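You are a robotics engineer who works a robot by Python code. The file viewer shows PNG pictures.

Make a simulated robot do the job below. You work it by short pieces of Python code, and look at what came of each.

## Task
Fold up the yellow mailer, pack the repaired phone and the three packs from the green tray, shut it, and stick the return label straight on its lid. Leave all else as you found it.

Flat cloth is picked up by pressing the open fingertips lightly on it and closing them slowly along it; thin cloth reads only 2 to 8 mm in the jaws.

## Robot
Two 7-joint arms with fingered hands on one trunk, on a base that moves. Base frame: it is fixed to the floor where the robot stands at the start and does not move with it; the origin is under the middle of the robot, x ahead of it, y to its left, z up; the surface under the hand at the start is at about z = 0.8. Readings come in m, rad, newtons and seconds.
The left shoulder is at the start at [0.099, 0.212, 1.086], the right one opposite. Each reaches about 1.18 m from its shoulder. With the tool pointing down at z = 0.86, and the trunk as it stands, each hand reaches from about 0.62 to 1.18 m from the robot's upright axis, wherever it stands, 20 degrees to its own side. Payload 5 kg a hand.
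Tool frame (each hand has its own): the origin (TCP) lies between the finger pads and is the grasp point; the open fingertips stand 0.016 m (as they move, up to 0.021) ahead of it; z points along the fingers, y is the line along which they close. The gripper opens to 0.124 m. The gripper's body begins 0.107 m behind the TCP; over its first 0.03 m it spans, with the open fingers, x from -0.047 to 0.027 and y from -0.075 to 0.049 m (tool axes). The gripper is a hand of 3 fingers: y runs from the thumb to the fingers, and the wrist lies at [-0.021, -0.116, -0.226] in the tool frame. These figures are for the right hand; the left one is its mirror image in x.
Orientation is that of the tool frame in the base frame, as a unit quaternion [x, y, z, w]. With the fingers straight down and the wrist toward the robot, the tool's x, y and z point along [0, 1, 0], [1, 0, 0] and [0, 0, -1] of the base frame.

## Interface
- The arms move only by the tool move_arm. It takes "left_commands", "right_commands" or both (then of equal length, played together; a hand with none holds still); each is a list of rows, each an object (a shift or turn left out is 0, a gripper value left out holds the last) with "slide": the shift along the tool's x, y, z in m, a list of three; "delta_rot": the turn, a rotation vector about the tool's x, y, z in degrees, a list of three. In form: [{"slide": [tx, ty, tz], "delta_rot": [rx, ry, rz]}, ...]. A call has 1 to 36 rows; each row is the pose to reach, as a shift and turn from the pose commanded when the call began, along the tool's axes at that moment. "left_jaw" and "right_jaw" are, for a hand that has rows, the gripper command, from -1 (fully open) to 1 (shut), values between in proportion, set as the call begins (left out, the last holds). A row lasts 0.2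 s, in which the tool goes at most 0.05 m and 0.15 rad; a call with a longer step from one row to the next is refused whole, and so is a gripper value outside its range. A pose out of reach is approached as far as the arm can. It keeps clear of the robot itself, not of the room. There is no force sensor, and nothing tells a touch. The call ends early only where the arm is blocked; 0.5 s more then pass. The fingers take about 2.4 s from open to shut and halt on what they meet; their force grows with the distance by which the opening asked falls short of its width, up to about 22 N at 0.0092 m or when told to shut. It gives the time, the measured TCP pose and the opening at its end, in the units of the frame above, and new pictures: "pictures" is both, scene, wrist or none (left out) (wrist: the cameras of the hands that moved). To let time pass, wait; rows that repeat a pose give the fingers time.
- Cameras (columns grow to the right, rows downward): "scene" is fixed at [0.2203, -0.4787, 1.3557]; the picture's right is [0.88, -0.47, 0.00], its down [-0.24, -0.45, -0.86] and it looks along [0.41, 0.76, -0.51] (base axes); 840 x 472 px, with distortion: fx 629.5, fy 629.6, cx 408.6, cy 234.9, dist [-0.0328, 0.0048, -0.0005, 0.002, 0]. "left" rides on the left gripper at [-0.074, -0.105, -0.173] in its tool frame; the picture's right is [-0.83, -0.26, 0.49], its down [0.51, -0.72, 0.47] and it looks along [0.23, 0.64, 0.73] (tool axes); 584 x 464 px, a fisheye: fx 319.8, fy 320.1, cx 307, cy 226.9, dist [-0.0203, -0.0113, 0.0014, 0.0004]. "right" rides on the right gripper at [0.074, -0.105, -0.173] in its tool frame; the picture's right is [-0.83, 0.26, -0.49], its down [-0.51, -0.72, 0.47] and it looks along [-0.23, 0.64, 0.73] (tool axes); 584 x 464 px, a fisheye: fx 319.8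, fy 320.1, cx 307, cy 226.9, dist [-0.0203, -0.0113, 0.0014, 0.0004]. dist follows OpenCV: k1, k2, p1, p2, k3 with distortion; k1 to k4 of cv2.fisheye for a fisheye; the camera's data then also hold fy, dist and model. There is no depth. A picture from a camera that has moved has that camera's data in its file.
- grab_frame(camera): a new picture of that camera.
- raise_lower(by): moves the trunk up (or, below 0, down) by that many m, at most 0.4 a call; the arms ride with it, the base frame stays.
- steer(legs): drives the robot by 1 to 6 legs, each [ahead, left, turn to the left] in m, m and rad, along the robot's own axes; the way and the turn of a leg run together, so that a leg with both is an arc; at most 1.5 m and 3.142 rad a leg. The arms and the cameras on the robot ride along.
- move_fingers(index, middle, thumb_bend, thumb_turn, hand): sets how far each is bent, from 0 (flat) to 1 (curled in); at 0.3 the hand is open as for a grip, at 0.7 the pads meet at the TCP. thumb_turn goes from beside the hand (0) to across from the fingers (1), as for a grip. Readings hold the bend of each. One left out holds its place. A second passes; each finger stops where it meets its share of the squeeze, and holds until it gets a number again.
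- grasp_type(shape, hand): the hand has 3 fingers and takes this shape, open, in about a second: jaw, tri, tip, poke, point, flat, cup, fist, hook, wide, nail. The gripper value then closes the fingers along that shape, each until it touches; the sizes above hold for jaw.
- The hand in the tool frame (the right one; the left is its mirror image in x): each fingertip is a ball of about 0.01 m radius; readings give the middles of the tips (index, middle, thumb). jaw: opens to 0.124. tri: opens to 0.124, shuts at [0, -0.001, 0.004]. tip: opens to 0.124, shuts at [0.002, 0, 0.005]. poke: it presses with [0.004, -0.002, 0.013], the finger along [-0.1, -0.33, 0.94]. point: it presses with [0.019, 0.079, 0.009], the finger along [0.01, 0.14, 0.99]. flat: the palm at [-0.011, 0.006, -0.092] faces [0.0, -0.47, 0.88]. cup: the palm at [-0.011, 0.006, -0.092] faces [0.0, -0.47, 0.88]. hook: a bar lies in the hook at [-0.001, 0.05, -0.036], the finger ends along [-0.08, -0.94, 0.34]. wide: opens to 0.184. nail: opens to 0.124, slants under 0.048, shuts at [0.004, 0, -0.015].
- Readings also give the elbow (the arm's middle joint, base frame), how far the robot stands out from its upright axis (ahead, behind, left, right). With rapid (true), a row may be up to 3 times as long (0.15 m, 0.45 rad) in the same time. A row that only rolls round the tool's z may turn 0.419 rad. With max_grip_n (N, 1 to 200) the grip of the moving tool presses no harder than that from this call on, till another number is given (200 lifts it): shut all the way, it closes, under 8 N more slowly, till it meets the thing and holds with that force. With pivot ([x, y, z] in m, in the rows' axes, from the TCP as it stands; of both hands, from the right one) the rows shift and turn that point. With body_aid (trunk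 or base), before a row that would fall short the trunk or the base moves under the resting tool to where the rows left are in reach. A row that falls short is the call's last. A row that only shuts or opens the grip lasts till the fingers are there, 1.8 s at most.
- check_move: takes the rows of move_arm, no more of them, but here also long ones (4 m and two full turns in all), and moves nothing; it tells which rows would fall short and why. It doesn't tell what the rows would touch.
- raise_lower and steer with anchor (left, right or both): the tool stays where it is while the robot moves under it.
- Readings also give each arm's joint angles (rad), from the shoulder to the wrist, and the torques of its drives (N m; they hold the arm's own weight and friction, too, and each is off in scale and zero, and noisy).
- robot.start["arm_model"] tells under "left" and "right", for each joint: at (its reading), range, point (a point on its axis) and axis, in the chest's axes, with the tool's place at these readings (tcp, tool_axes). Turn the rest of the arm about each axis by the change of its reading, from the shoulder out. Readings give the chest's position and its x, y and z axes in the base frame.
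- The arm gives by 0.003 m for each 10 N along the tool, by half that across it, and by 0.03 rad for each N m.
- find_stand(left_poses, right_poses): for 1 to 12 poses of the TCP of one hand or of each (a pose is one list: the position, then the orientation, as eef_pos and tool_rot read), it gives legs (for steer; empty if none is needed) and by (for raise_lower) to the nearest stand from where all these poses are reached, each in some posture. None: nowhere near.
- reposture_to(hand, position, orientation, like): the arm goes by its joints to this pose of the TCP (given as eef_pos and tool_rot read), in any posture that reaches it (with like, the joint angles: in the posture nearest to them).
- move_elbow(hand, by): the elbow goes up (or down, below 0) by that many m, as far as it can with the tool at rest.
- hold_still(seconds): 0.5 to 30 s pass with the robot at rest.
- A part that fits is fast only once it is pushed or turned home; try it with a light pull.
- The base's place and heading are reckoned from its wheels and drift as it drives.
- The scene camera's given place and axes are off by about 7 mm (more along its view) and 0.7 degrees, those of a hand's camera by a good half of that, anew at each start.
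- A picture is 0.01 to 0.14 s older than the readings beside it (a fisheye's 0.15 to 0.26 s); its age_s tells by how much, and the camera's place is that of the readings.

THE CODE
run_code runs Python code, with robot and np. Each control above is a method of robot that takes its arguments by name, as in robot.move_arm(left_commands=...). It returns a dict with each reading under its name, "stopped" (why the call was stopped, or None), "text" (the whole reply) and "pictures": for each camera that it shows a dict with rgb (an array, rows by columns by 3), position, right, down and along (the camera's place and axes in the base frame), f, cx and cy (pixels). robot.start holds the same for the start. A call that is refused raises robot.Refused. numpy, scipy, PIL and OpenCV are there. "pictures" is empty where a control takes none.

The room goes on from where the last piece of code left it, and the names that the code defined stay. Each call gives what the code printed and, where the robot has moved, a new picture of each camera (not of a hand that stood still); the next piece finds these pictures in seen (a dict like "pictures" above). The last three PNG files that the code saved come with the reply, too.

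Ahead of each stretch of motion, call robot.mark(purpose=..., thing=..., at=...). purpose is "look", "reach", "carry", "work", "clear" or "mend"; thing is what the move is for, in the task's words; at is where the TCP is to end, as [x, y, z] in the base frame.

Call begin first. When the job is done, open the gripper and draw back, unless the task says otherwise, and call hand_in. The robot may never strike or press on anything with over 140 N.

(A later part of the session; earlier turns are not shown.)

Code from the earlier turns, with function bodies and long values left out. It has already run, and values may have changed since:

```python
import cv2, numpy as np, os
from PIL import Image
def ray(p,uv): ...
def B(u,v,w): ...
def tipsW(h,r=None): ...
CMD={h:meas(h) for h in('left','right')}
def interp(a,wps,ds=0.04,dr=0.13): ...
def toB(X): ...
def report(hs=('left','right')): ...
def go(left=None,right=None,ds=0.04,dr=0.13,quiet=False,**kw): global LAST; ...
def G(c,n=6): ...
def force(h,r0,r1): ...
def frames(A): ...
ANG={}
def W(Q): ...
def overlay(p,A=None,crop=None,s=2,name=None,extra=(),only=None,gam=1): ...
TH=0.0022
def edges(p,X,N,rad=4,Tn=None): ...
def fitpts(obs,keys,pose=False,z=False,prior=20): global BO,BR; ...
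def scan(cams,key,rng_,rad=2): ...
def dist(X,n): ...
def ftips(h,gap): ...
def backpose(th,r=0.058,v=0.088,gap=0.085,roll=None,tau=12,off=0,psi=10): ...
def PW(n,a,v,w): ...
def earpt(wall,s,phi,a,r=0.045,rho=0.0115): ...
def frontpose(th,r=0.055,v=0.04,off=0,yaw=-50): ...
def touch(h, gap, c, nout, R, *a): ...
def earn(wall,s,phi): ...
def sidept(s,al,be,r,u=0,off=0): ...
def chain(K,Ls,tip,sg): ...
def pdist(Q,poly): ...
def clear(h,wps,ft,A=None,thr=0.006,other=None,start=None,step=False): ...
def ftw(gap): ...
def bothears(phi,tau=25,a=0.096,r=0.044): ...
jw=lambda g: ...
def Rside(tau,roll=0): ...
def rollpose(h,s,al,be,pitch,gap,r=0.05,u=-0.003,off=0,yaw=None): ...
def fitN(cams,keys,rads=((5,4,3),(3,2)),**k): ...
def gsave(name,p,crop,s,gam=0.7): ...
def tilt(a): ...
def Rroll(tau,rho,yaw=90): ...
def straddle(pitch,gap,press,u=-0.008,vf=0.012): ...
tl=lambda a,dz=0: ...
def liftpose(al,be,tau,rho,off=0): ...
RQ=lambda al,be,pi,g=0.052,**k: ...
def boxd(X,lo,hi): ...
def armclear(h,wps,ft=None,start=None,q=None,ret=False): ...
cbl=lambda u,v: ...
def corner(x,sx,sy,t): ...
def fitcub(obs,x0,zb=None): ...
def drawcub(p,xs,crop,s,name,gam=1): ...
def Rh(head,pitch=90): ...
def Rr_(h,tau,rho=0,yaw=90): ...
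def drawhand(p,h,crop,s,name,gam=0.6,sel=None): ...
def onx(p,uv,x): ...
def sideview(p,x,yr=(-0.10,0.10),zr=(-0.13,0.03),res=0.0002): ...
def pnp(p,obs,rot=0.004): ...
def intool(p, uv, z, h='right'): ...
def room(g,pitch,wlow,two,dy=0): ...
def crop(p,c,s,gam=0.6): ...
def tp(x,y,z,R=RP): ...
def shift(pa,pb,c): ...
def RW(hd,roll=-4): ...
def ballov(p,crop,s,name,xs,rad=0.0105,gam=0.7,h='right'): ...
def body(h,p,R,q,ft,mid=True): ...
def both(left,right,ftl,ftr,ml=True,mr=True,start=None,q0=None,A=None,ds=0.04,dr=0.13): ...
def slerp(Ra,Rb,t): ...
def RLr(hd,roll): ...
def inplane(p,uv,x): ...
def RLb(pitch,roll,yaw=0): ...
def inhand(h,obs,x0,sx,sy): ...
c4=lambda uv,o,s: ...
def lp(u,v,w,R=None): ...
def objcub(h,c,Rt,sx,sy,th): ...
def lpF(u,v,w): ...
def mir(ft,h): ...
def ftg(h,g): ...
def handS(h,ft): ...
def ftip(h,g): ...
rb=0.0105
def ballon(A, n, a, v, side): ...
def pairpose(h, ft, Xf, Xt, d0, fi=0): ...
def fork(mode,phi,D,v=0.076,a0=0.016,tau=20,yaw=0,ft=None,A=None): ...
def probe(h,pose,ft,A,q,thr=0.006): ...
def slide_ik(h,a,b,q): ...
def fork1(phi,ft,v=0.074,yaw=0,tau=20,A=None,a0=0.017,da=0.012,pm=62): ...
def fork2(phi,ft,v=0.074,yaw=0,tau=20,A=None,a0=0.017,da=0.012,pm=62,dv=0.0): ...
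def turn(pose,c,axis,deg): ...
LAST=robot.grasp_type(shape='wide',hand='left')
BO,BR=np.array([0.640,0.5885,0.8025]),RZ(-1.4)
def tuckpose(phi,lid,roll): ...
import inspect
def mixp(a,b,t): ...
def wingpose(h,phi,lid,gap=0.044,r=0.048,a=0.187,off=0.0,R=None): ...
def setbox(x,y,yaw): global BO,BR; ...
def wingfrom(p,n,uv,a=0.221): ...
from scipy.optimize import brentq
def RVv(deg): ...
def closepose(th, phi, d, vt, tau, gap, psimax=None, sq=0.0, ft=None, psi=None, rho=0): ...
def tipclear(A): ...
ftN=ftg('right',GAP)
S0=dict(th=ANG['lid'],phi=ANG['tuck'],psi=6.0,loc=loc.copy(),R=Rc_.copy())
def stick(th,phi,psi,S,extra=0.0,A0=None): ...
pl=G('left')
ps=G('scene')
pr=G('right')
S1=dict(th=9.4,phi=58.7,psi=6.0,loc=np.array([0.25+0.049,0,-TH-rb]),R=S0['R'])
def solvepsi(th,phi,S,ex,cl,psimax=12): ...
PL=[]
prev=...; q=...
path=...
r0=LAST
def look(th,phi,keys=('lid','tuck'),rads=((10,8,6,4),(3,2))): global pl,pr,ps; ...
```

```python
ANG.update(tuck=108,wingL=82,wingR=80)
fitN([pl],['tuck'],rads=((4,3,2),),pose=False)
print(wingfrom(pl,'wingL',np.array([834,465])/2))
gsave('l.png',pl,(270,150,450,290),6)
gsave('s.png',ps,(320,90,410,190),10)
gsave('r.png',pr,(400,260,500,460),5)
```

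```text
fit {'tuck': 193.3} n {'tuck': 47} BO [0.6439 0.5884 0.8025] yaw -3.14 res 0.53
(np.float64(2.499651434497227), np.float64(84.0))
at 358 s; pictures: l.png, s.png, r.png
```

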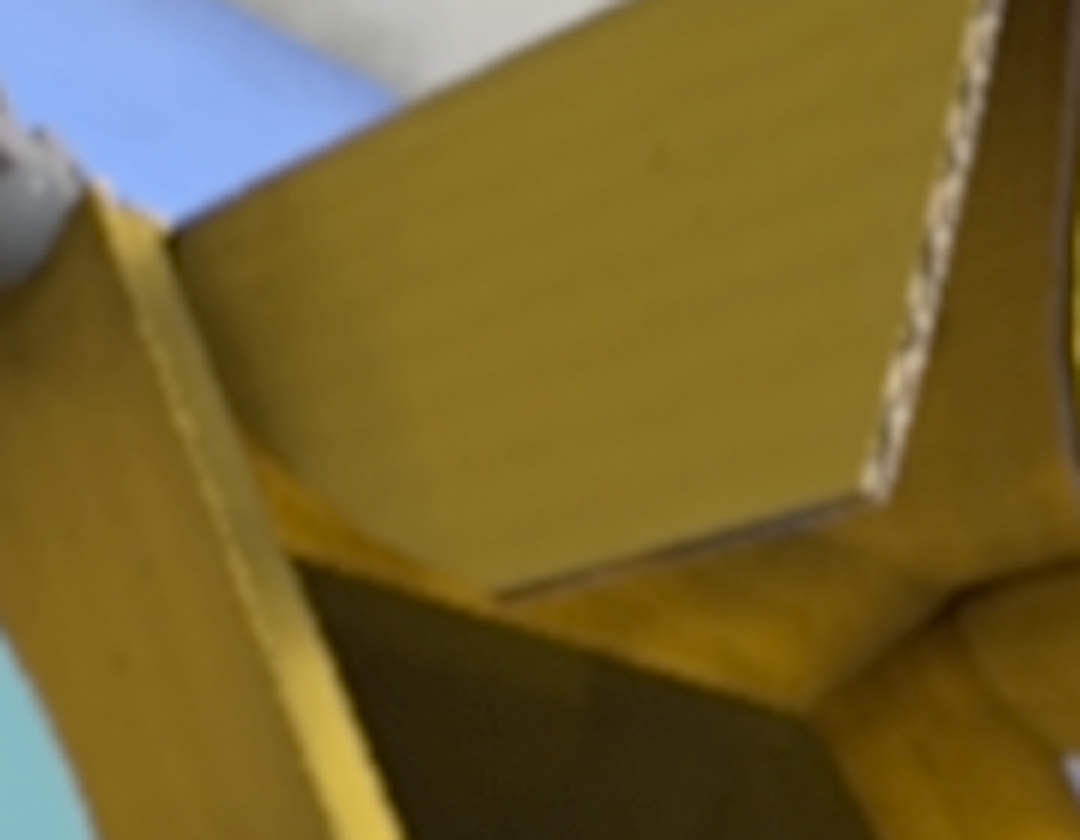

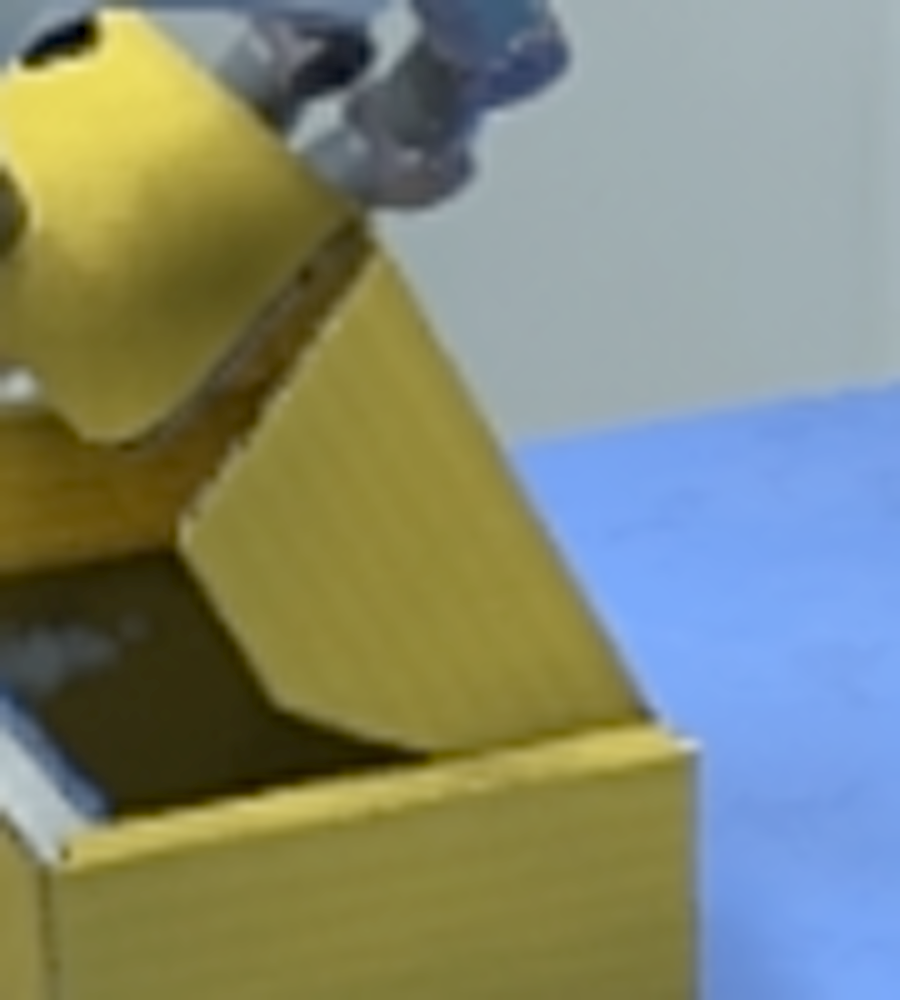

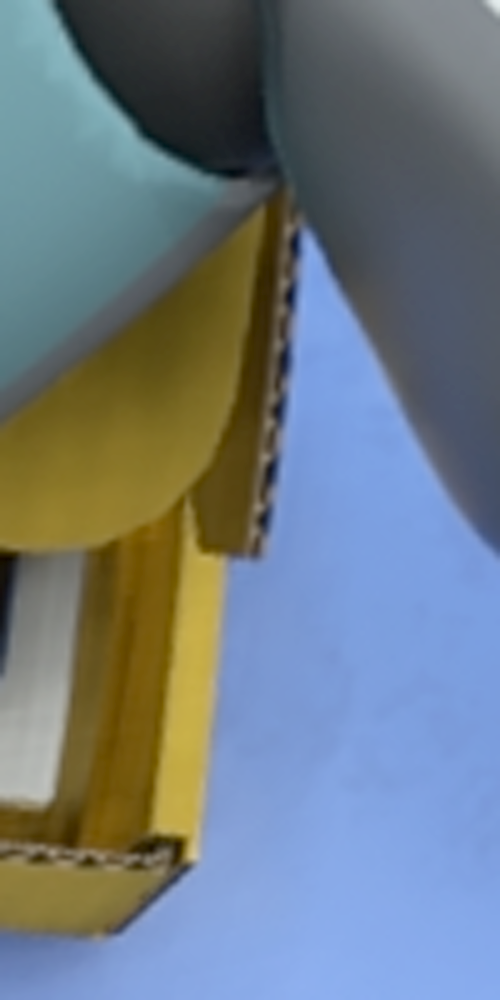

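```python
ANG.update(tuck=107,wingL=84,wingR=83)
pl=G('left',30);ps=G('scene',30);pr=G('right',12)
print('left arm force change',force('left',r0,LAST))
def enh(p,crop,s,name,sig=1.2,amt=2.0):
    im=p['rgb'].astype(np.float32);im=im+amt*(im-cv2.GaussianBlur(im,(0,0),sig))
    im=cv2.resize(im[crop[1]:crop[3],crop[0]:crop[2]],None,fx=s,fy=s,interpolation=cv2.INTER_CUBIC)
    lo,hi=np.percentile(im,[0.5,99.5]);Image.fromarray((255*np.clip((im-lo)/(hi-lo),0,1)**0.75).astype(np.uint8)).save(name)
enh(pl,(280,175,360,260),12,'l.png');enh(ps,(340,145,395,180),20,'s.png',0.9,1.2)
overlay(pl,crop=(280,175,360,260),s=12,name='l2.png',gam=0.7,only=['wingL','stripL','inL','back'])
def onpanel(p,uv,n,w=-TH):
    Rp,t=frames(ANG)[n];o=(toB(p['position'])-t)@Rp;d=(np.array(ray(p,uv)).reshape(3)@BR)@Rp;k=(w-o[2])/d[2];Q=o+k*d;return Q.round(4),(Rp@Q+t).round(4)
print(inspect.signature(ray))
```

```text
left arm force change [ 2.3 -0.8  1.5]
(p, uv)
at 358 s; pictures: l.png, s.png, l2.png
```

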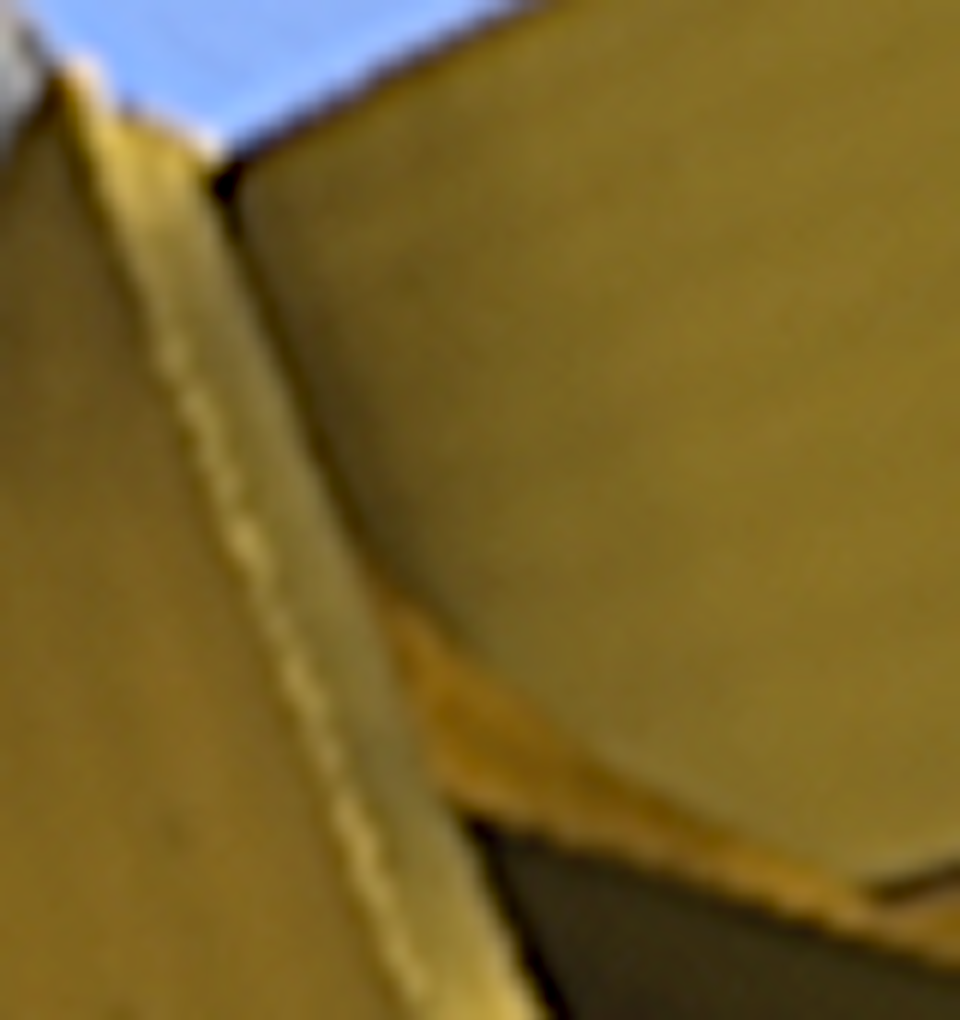

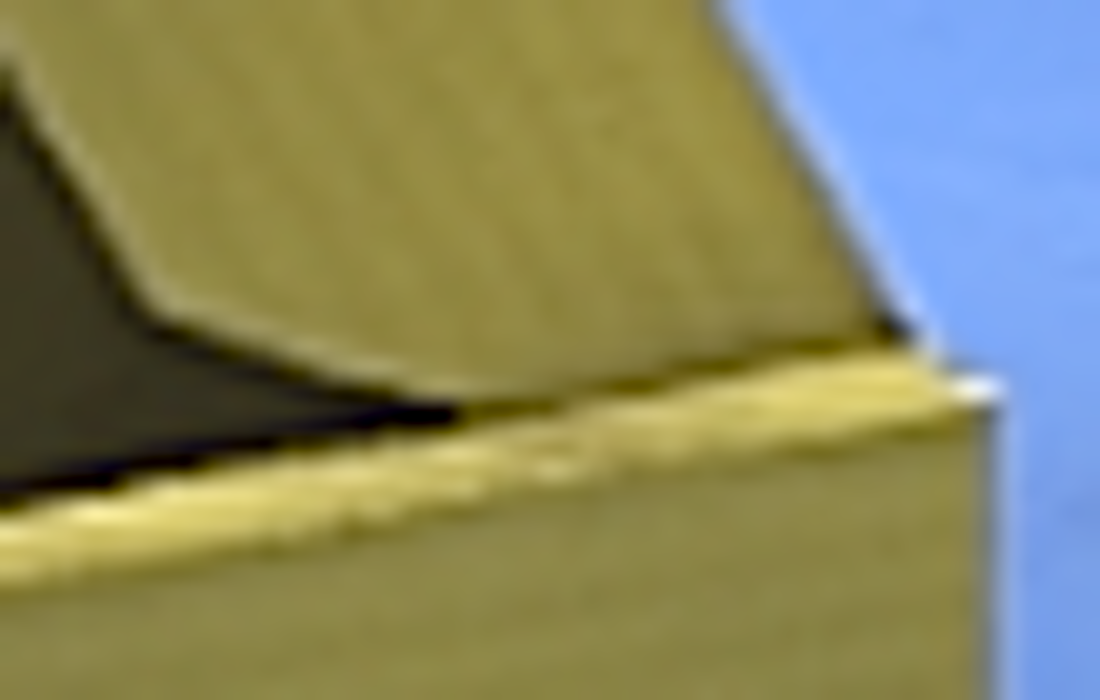

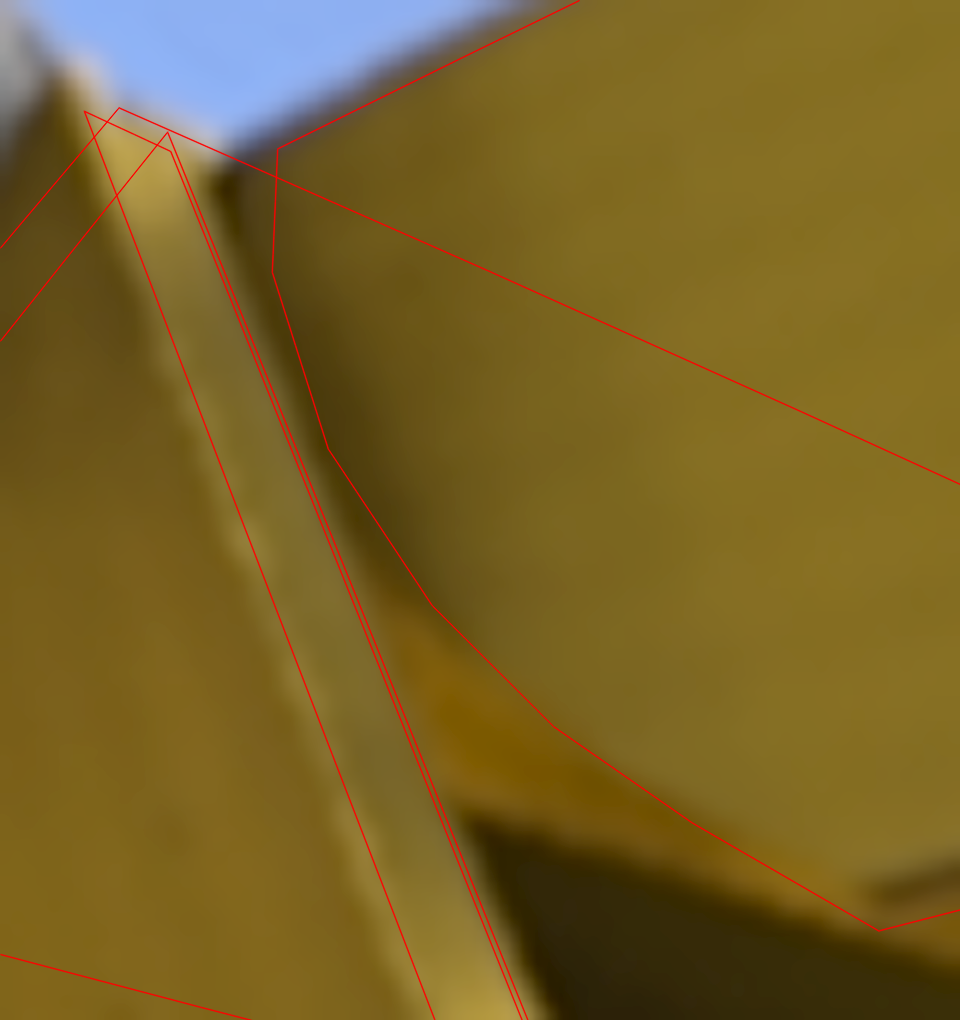

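```python
def sidepose(h,th,vt,cl,gap=0.036,a=0.208,prel=17,tau=30,yaw=100,A0=None):
    s=1 if h=='left' else -1;n='wingL' if h=='left' else 'wingR';ft=ftg(h,gap)
    A=dict(A0 or ANG);A.update(lid=th,tuck=58)
    R=RVv(-th+prel)@Rr_(h,tau,0,yaw);Rl,tl=frames(A)['lid']
    rel=((ft[:2]-ft[2])@R.T@BR)@Rl
    nt=-TH-rb-cl-rel[:,2].max()
    X=Rl@np.array([a,s*vt,nt])+tl
    dn,dv=nt+TH/2,vt-0.096;rr=np.hypot(dn,dv);phi=np.degrees(np.arctan2(dn,dv)+np.arcsin((rb+TH/2)/rr));A[n]=max(phi,83)
    return (W(X)-R@ft[2],R),A,'wing %.0f r %.3f fingers(a,v,clear) %s'%(phi,np.sqrt(rr**2-(rb+TH/2)**2),np.c_[a+rel[:,0],s*vt+rel[:,1],-(nt+rel[:,2])-TH-rb].round(3).tolist())
ANG.update(wingL=84,wingR=83)
ft36=ftg('right',0.036)
q=np.array([1.61,1.136,-1.03,1.81,1.93,-0.39,0.74]);prev=(B(0.053,-0.134,0.127),Rr_('right',20))
for th,vt,cl in[(14,0.135,0.005),(14,0.112,0.005),(14,0.092,0.004),(16,0.090,0),(30,0.09,-0.001),(45,0.09,-0.001),(52,0.09,-0.001),(58,0.09,-0.001)]:
    w,A,s=sidepose('right',th,vt,cl)
    for pz in interp(prev,[w],0.04,0.13): q=body('right',pz[0],pz[1],q,ft36,True)[0]
    prev=w;q,m,o=probe('right',w,ft36,A,q,0.005);print(th,toB(w[0]).round(3),s,m,o)
```

```text
14 [ 0.038 -0.134  0.135] wing 53 r 0.049 fingers(a,v,clear) [[0.198, -0.12, 0.009], [0.177, -0.132, 0.005]] m 0.77 e 0.000 []
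14 [ 0.038 -0.111  0.135] wing 82 r 0.034 fingers(a,v,clear) [[0.198, -0.097, 0.009], [0.177, -0.109, 0.005]] m 0.75 e 0.000 [(0, 'thumbtip', 'wingR')]
14 [ 0.037 -0.091  0.135] wing 117 r 0.032 fingers(a,v,clear) [[0.198, -0.077, 0.008], [0.177, -0.089, 0.004]] m 0.74 e 0.000 [(0, 'thumbtip', 'wingR'), (4, 'middletip', 'lid')]
16 [ 0.031 -0.089  0.133] wing 117 r 0.036 fingers(a,v,clear) [[0.198, -0.075, 0.004], [0.177, -0.087, 0.0]] m 0.71 e 0.000 [(0, 'middletip', 'lid'), (0, 'thumbtip', 'wingR'), (3, 'middletip', 'wingR'), (4, 'indextip', 'lid')]
30 [ 0.015 -0.089  0.123] wing 116 r 0.037 fingers(a,v,clear) [[0.198, -0.075, 0.003], [0.177, -0.087, -0.001]] m 0.62 e 0.000 [(-1, 'middletip', 'lid'), (0, 'thumbtip', 'wingR'), (2, 'middletip', 'wingR'), (3, 'indextip', 'lid')]
45 [ 0.002 -0.089  0.11 ] wing 116 r 0.037 fingers(a,v,clear) [[0.198, -0.075, 0.003], [0.177, -0.087, -0.001]] m 0.56 e 0.000 [(-1, 'middletip', 'lid'), (0, 'thumbtip', 'wingR'), (2, 'middletip', 'wingR'), (3, 'indextip', 'lid')]
52 [-0.002 -0.089  0.102] wing 116 r 0.037 fingers(a,v,clear) [[0.198, -0.075, 0.003], [0.177, -0.087, -0.001]] m 0.55 e 0.000 [(-1, 'middletip', 'lid'), (0, 'thumbtip', 'wingR'), (2, 'middletip', 'wingR'), (3, 'indextip', 'lid')]
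58 [-0.006 -0.089  0.095] wing 116 r 0.037 fingers(a,v,clear) [[0.198, -0.075, 0.003], [0.177, -0.087, -0.001]] m 0.55 e 0.000 [(-2, 'thumbtip', 'stripR'), (-1, 'middletip', 'lid'), (-1, 'thumbtip', 'inR'), (0, 'thumb2', 'outR'), (0, 'thumb2', 'stripR'), (0, 'thumbtip', 'outR'), (0, 'thumbtip', 'wingR'), (2, 'middletip', 'wingR'), (2, 'thumb2', 'inR'), (2, 'thumbtip', 'earFR'), (3, 'indextip', 'lid'), (3, 'thumb2', 'earFR')]
at 358 s; pictures: none, as the robot has not moved
```

```python
G2=0.034;ft34=ftg('right',G2)
back=[stick(th,phi,psi,S1,ex)[0]+(0.014,) for th,phi,psi,ex in[(27,107,-2,0.002),(22,100,2,0.002),(19,88,3,0.001),(16.5,75,4,0),(15,62,5,-0.002),(14,56,5,-0.010)]]
def sp(th,vt,cl,h='right'): return sidepose(h,th,vt,cl,gap=G2,a=0.213,prel=4+max(0,th-20)*0.25,tau=32,yaw=100)
sA=sp(14,0.132,0.005)[0]
d1=(back[-1][0]+BR@np.array([0.004,-0.06,0.008]),mixp(back[-1],sA,0.2)[1]);d2=(B(0.035,-0.128,0.205),mixp(back[-1],sA,0.6)[1])
A=dict(ANG);A.update(lid=14,tuck=58,wingL=84,wingR=83)
q=np.array(LAST['right_joint angles']);prev=CMD['right']
for pz in interp(prev,back,0.04,0.13): q=body('right',pz[0],pz[1],q,ftN,True)[0]
e,qq=both(None,[d1,d2,sA],np.array(LAST['left_fingertips']),ftg('right',0.038),start={'left':CMD['left'],'right':back[-1][:2]},q0={'left':np.array(LAST['left_joint angles']),'right':q},A=A,ds=0.012)
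q=qq['right'];prev=sA
for th,vt,cl in[(14,0.132,0.005),(14,0.112,0.005),(14,0.094,0.004),(16,0.092,0),(30,0.092,-0.001),(45,0.092,-0.001),(52,0.092,-0.001),(57,0.092,-0.001)]:
    w,A,s=sp(th,vt,cl)
    for pz in interp(prev,[w],0.04,0.13): q=body('right',pz[0],pz[1],q,ft34,True)[0]
    prev=w;q,m,o=probe('right',w,ft34,A,q,0.005);print(th,toB(w[0]).round(3),s,m,o)
```

```text
{'left': 1, 'right': 17} {'l-table': (12, 'middletip', 0), 'l-base': (11, 'middletip', 0), 'l-front': (-3, 'thumbtip', 0), 'l-back': (-2, 'middletip', 0), 'l-lid': (12, 'index2', 0), 'l-earFL': (-3, 'thumbtip', 0), 'l-earBL': (0, 'middletip', 0), 'l-wingL': (14, 'index2', 0), 'l-outL': (-2, 'thumb2', 0), 'l-stripL': (9, 'index2', 0), 'l-inL': (3, 'thumbtip', 0), 'r-lid': (15, 'indextip', 16), 'r-tuck': (9, 'thumbtip', 8), 'r-wingR': (16, 'indextip', 16)} margins {'left': np.float64(0.63), 'right': np.float64(0.6)} {'left': [1.65, 0.94, -1.28, 1.88, 1.46, -0.23, 1.11], 'right': [1.74, 1.15, -1.1, 1.83, 1.97, -0.51, 0.46]}
14 [ 0.032 -0.131  0.146] wing 58 r 0.049 fingers(a,v,clear) [[0.216, -0.117, 0.005], [0.195, -0.13, 0.006]] m 0.69 e 0.000 []
14 [ 0.032 -0.111  0.146] wing 83 r 0.037 fingers(a,v,clear) [[0.216, -0.097, 0.005], [0.195, -0.11, 0.006]] m 0.67 e 0.000 [(0, 'thumbtip', 'wingR'), (5, 'indextip', 'lid')]
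14 [ 0.031 -0.093  0.145] wing 112 r 0.035 fingers(a,v,clear) [[0.216, -0.079, 0.004], [0.195, -0.092, 0.005]] m 0.66 e 0.000 [(0, 'thumbtip', 'wingR'), (4, 'indextip', 'lid'), (5, 'middletip', 'lid')]
16 [ 0.025 -0.091  0.143] wing 112 r 0.039 fingers(a,v,clear) [[0.216, -0.077, 0.0], [0.195, -0.09, 0.001]] m 0.63 e 0.000 [(0, 'indextip', 'lid'), (0, 'thumbtip', 'wingR'), (1, 'middletip', 'lid'), (2, 'middletip', 'wingR')]
30 [ 0.007 -0.091  0.131] wing 112 r 0.040 fingers(a,v,clear) [[0.213, -0.077, -0.001], [0.192, -0.09, -0.001]] m 0.56 e 0.000 [(-1, 'indextip', 'lid'), (-1, 'middletip', 'lid'), (0, 'middletip', 'wingR'), (0, 'thumbtip', 'wingR')]
45 [-0.005 -0.091  0.114] wing 113 r 0.038 fingers(a,v,clear) [[0.21, -0.077, 0.001], [0.189, -0.09, -0.001]] m 0.52 e 0.000 [(-1, 'middletip', 'lid'), (0, 'middletip', 'wingR'), (0, 'thumbtip', 'wingR'), (1, 'indextip', 'lid')]
52 [-0.009 -0.091  0.106] wing 113 r 0.038 fingers(a,v,clear) [[0.208, -0.077, 0.001], [0.188, -0.09, -0.001]] m 0.51 e 0.000 [(-1, 'middletip', 'lid'), (0, 'middletip', 'wingR'), (0, 'thumbtip', 'wingR'), (1, 'indextip', 'lid')]
57 [-0.012 -0.091  0.1  ] wing 113 r 0.037 fingers(a,v,clear) [[0.207, -0.077, 0.002], [0.186, -0.09, -0.001]] m 0.51 e 0.000 [(-1, 'middletip', 'lid'), (0, 'middletip', 'wingR'), (0, 'thumbtip', 'wingR'), (2, 'indextip', 'lid'), (2, 'thumbtip', 'inR'), (2, 'thumbtip', 'stripR'), (3, 'thumbtip', 'outR'), (4, 'thumb2', 'outR'), (4, 'thumb2', 'stripR')]
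at 358 s; pictures: none, as the robot has not moved
```

```python
robot.mark(purpose='mend',thing='mailer lid, right wing caught on the wall',at=sA[0].tolist())
go(right=back,quiet=True)
go(right=[d1+(0.035,),d2+(0.035,),sA+(0.025,)],right_jaw=jw(G2))
pl=G('left');ps=G('scene');pr=G('right')
ANG.update(lid=14,tuck=60,wingL=84,wingR=83)
fitN([pl],['lid','tuck'],rads=((8,6,4),(3,2)),pose=False)
print(LAST['right_fingertips'])
overlay(pl,s=2,name='l.png',gam=0.7,extra=list(tipsW('right')))
overlay(pr,s=2,name='r.png',gam=0.7,extra=list(tipsW('right')))
```

```text
t 362.1 stopped: None
right tcp [0.6716 0.4581 0.9484] B [ 0.0348 -0.1286  0.1459] err mm [2.8 1.9 0.2] rot err deg [-0.23 -0.13 -0.28] gap 0.0351 bend [0.59, 0.59, 0.59, 1.0]
   tipsB [[0.0587, -0.1152, 0.1543], [0.0646, -0.1284, 0.1359], [0.0073, -0.1299, 0.1378]] q [1.742, 1.148, -1.098, 1.827, 1.943, -0.508, 0.476] tau [32.29, 14.01, 17.19, 1.26, 0.61, 1.26, -0.23] elbow [0.1857, 0.0164, 0.9977]
fit {'lid': 10.2, 'tuck': 59.7} n {'lid': 31, 'tuck': 47} BO [0.6439 0.5884 0.8025] yaw -3.14 res 0.93
fit {'lid': 10.1, 'tuck': 59.6} n {'lid': 31, 'tuck': 44} BO [0.6439 0.5884 0.8025] yaw -3.14 res 0.73
[[0.0083, 0.0269, 0.0054], [-0.0151, 0.0272, 0.0043], [-0.0008, -0.0283, 0.0047]]
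at 362 s; pictures: scene, right, l.png, r.png
```

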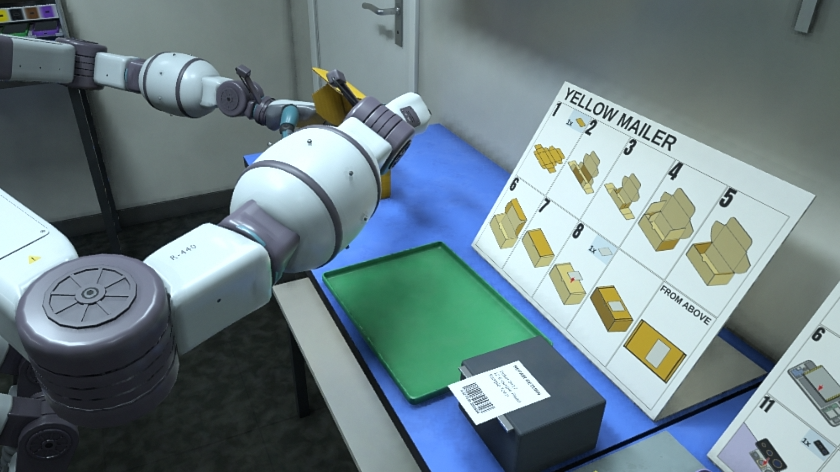

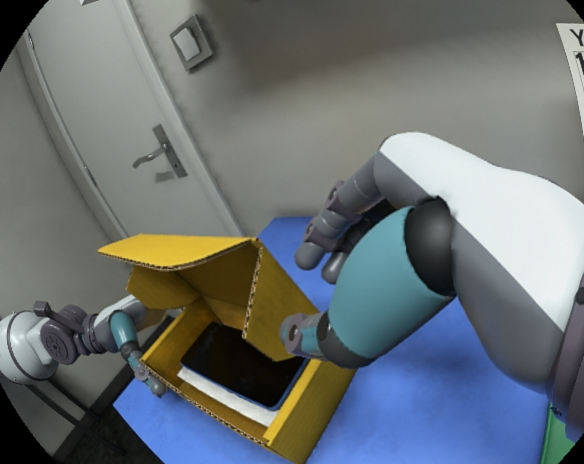

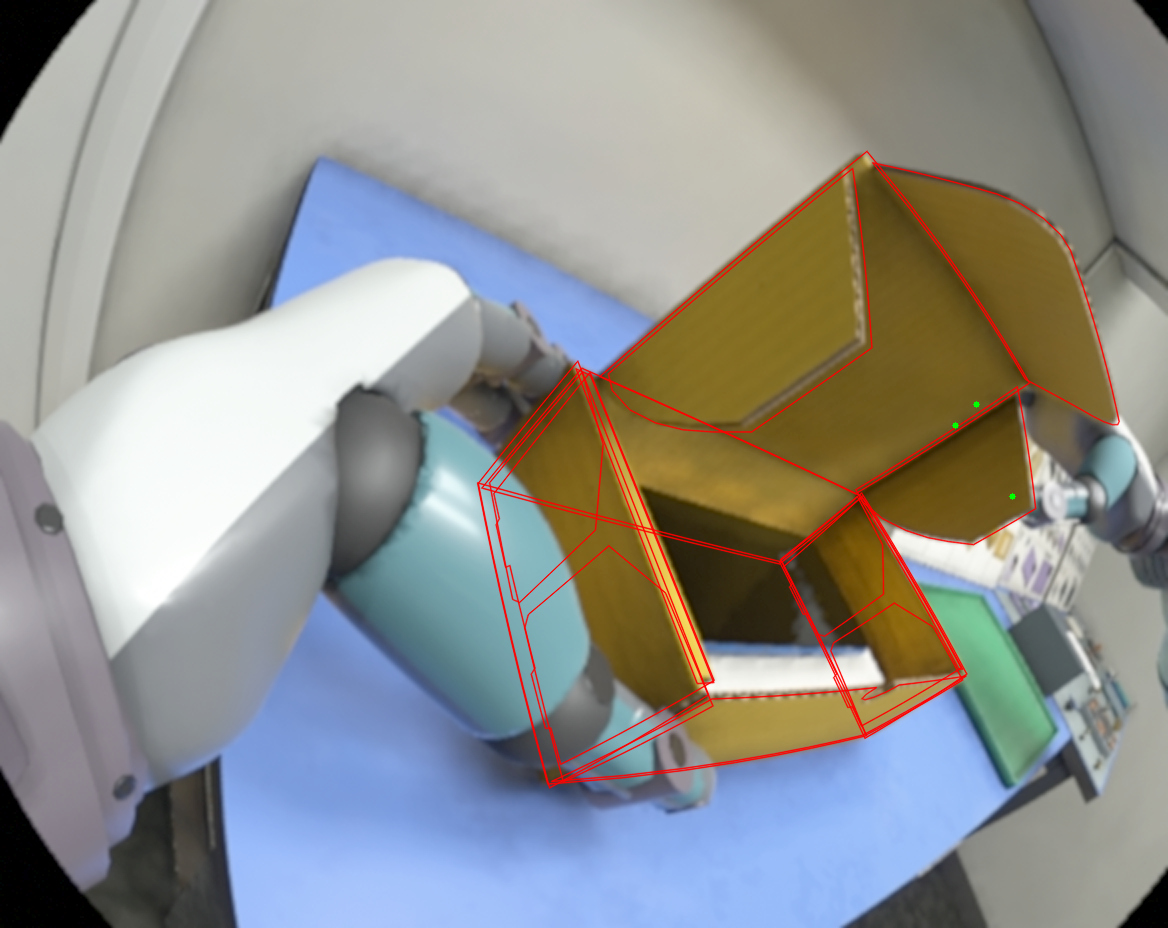

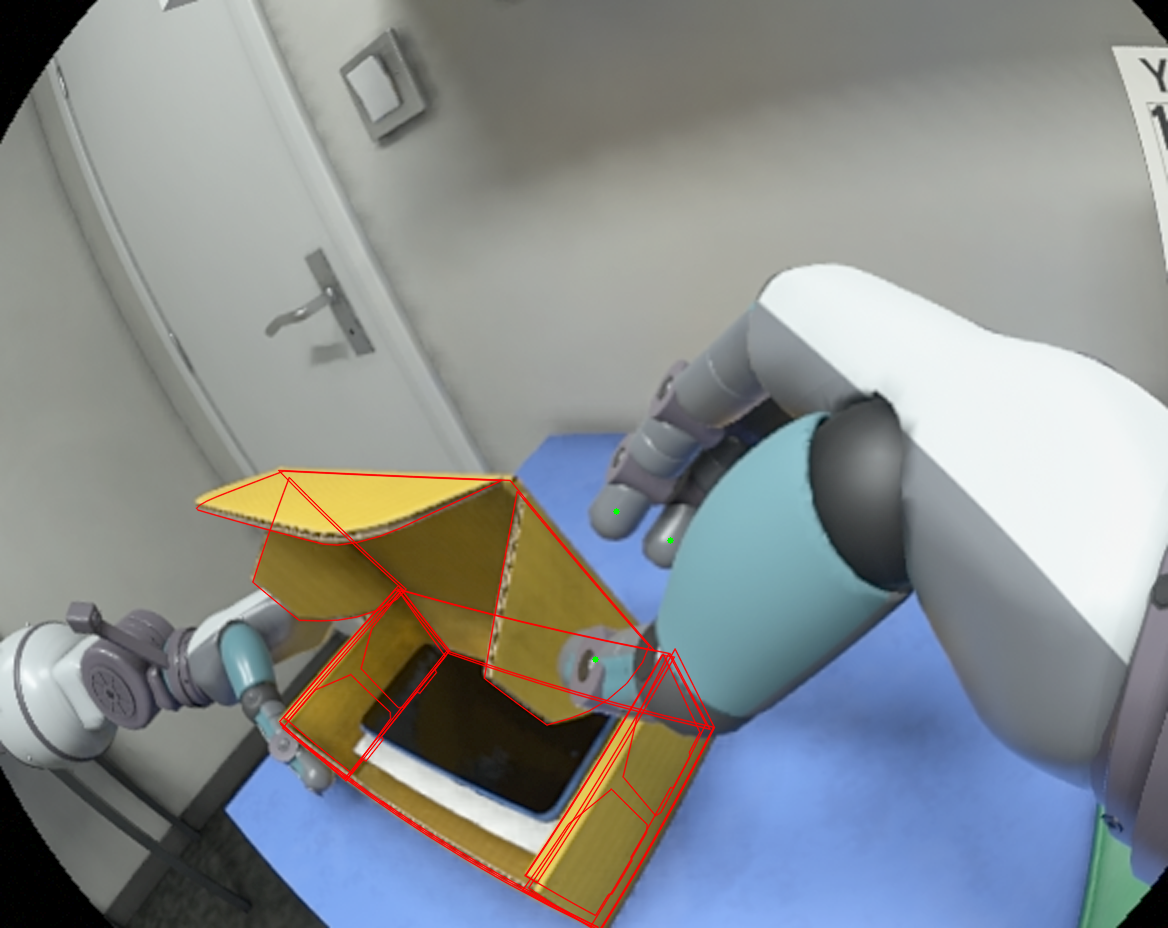

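```python
path=[sp(th,vt,cl)[0]+(0.014,) for th,vt,cl in[(10,0.114,0.005),(10,0.094,0.004),(13,0.092,0),(22,0.092,-0.001),(31,0.092,-0.001)]]
r0=LAST
robot.mark(purpose='work',thing='mailer lid and right wing',at=path[-1][0].tolist())
go(right=path)
print(force('right',r0,LAST))
pl=G('left');ps=G('scene');pr=G('right')
ANG.update(lid=28,tuck=60,wingL=83,wingR=110)
fitN([pl],['lid'],rads=((8,6,4),(3,2)),pose=False)
Rp,t=frames(ANG)['lid'];print('fingers',(toB(tipsW('right'))-t)@Rp,LAST['right_fingertips'])
overlay(pl,s=2,name='l.png',gam=0.7,extra=list(tipsW('right')))
overlay(pr,s=2,name='r.png',gam=0.7,extra=list(tipsW('right')))
```

```text
t 364.3 stopped: None
right tcp [0.6469 0.497  0.934 ] B [ 0.008  -0.0911  0.1315] err mm [ 1.7 -0.6  1.8] rot err deg [ 0.13 -0.68 -0.27] gap 0.0347 bend [0.57, 0.58, 0.59, 1.0]
   tipsB [[0.0306, -0.0774, 0.1479], [0.0395, -0.0909, 0.1288], [-0.0165, -0.0924, 0.1166]] q [1.672, 1.166, -1.127, 1.958, 1.789, -0.234, 0.412] tau [25.99, 14.97, 13.67, 3.55, 0.32, -0.39, -0.33] elbow [0.1728, 0.012, 0.9848]
[-6.6 -1.4 -5.3]
fit {'lid': 29.3} n {'lid': 28} BO [0.6439 0.5884 0.8025] yaw -3.14 res 1.09
fit {'lid': 29.3} n {'lid': 18} BO [0.6439 0.5884 0.8025] yaw -3.14 res 0.93
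fingers [[ 0.215  -0.0774 -0.0147]
 [ 0.1939 -0.0909 -0.013 ]
 [ 0.2112 -0.0924  0.0417]] [[0.0093, 0.0293, 0.0047], [-0.0157, 0.0271, 0.0046], [-0.0008, -0.0283, 0.0047]]
at 364 s; pictures: scene, right, l.png, r.png
```

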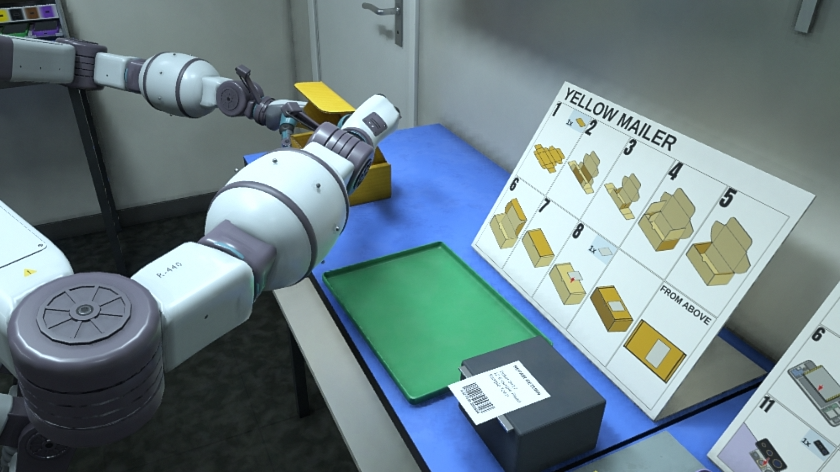

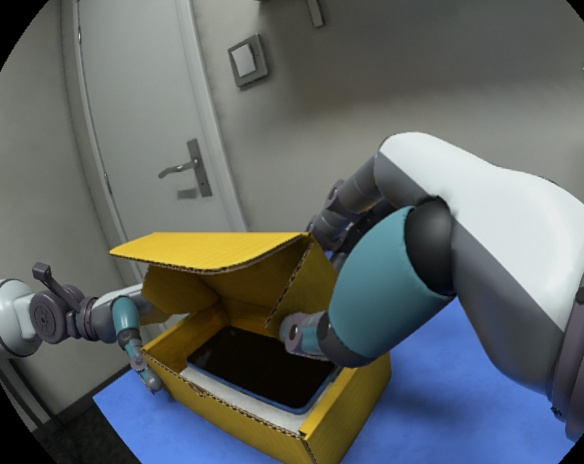

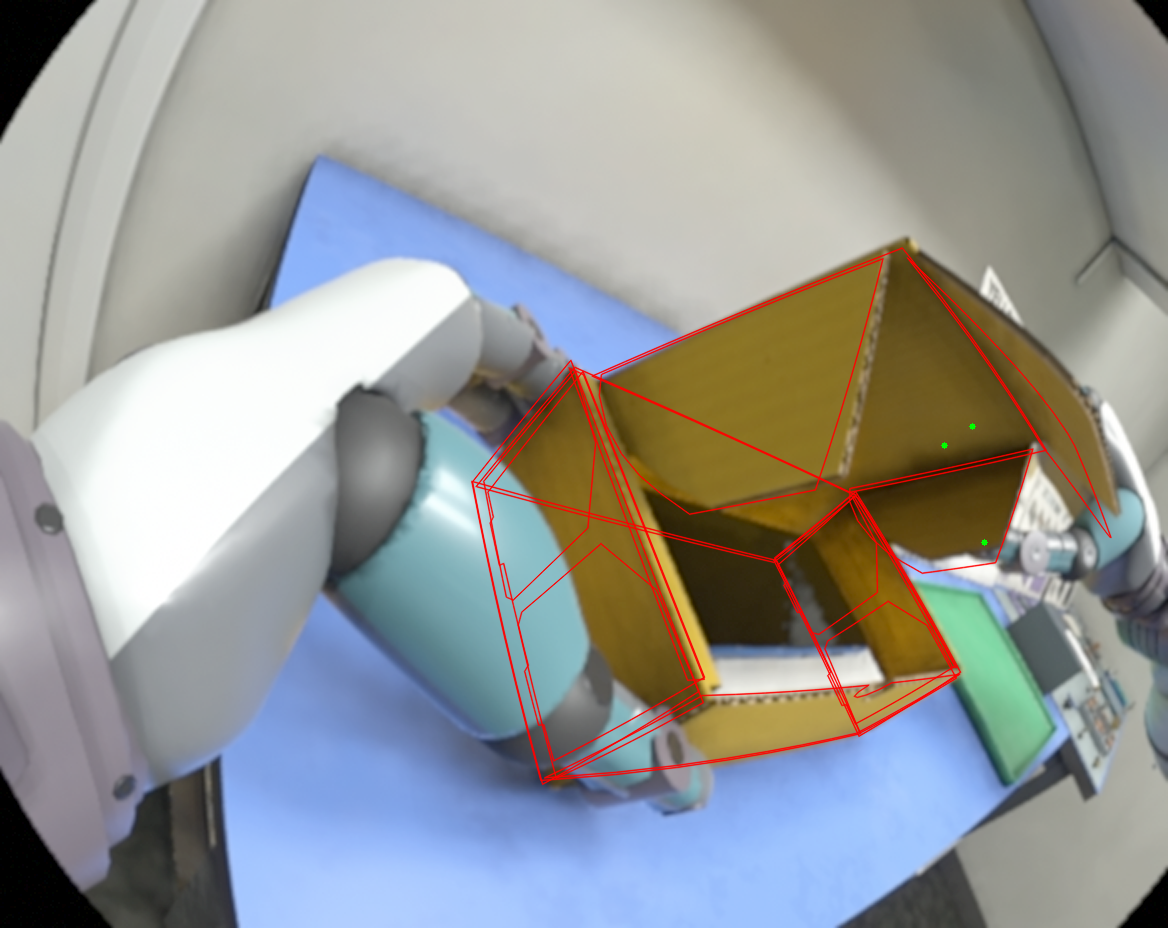

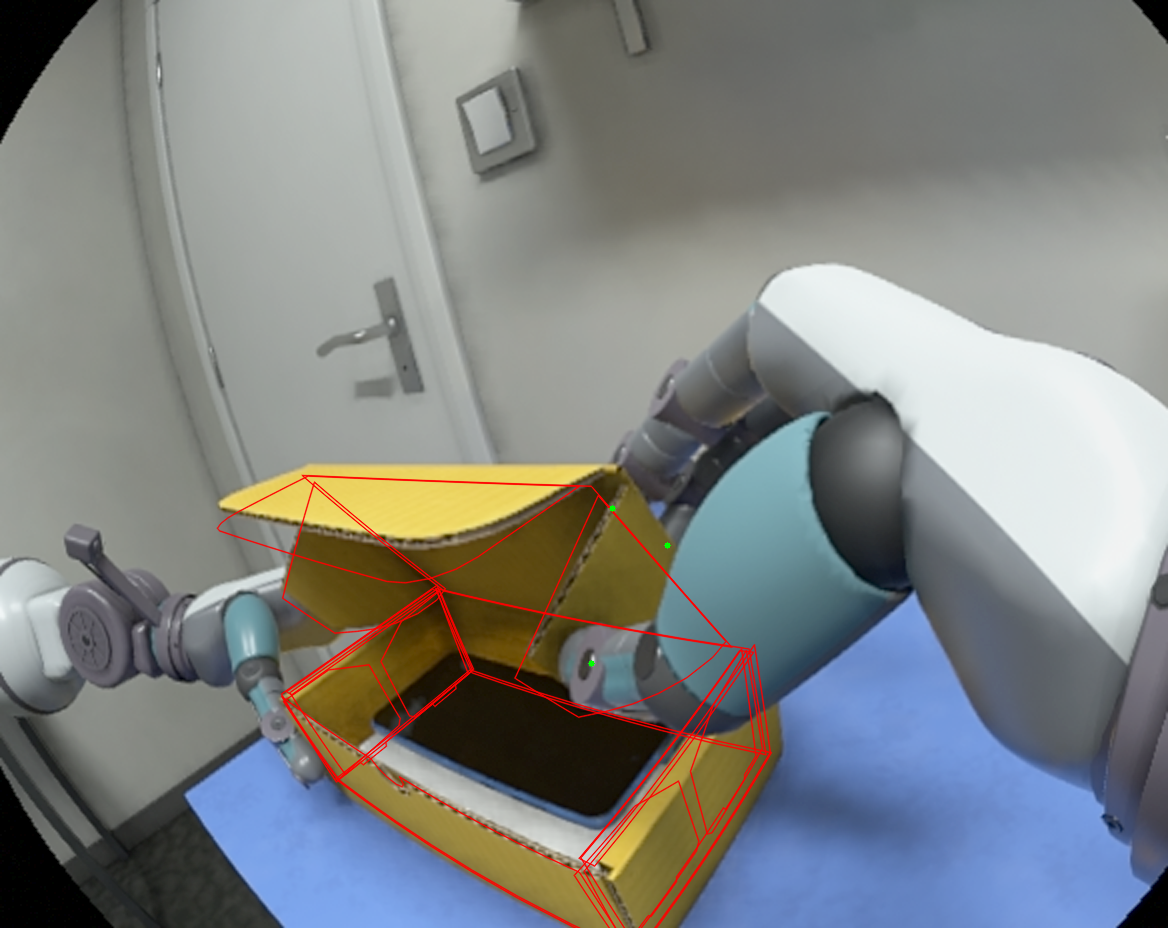

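```python
setbox(0.6442,0.585,-3.1);ANG.update(lid=27,tuck=58,wingL=85,wingR=105)
fitN([pl,pr,ps],['lid'],rads=((8,6,4),(4,3)),pose=True)
fitN([pl,pr,ps],['lid','tuck','front','back'],rads=((4,3,2),),pose=True)
Rp,t=frames(ANG)['lid'];print('fingers',(toB(tipsW('right'))-t)@Rp,LAST['right_fingertips'])
print(wingfrom(pl,'wingL',np.array([844,474])/2),wingfrom(pr,'wingR',np.array([533,655])/2))
report(['left'])
overlay(ps,crop=(200,20,480,240),s=4,name='s.png',gam=0.8)
overlay(pl,s=2,name='l.png',gam=0.7,extra=list(tipsW('right')))
overlay(pr,s=2,name='r.png',gam=0.7,extra=list(tipsW('right')))
```

```text
fit {'lid': 26.4} n {'lid': 143} BO [0.6438 0.5838 0.8025] yaw -2.22 res 0.89
fit {'lid': 26.4} n {'lid': 141} BO [0.6438 0.584  0.8025] yaw -2.20 res 0.80
fit {'lid': 26.0, 'tuck': 59.4, 'front': 88.2, 'back': 90.5} n {'lid': 135, 'tuck': 160, 'front': 136, 'back': 30} BO [0.6434 0.584  0.8025] yaw -2.17 res 0.70
fingers [[ 0.2161 -0.0735 -0.009 ]
 [ 0.195  -0.0871 -0.0083]
 [ 0.2092 -0.0876  0.0473]] [[0.0093, 0.0293, 0.0047], [-0.0157, 0.0271, 0.0046], [-0.0008, -0.0283, 0.0047]]
(np.float64(2.0709960077578735), np.float64(85.0)) (np.float64(3.640961373501407), np.float64(111.0))
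t 364.3 stopped: None
left tcp [0.6458 0.6764 0.8378] B [-0.0011  0.0924  0.0353] err mm [ 0.  -1.5 -0.7] rot err deg [-0.25 -0.33 -0.29] gap 0.1214 bend [0.31, 0.3, 0.37, 0.97]
   tipsB [[0.0731, 0.0874, 0.0442], [0.0707, 0.0896, 0.0201], [-0.0717, 0.0925, 0.0346]] q [1.653, 0.939, -1.278, 1.876, 1.497, -0.222, 1.068] tau [23.56, 7.16, 32.44, 3.36, 0.16, 2.15, -0.17] elbow [0.2435, 1.2258, 0.931]
at 364 s; pictures: s.png, l.png, r.png
```

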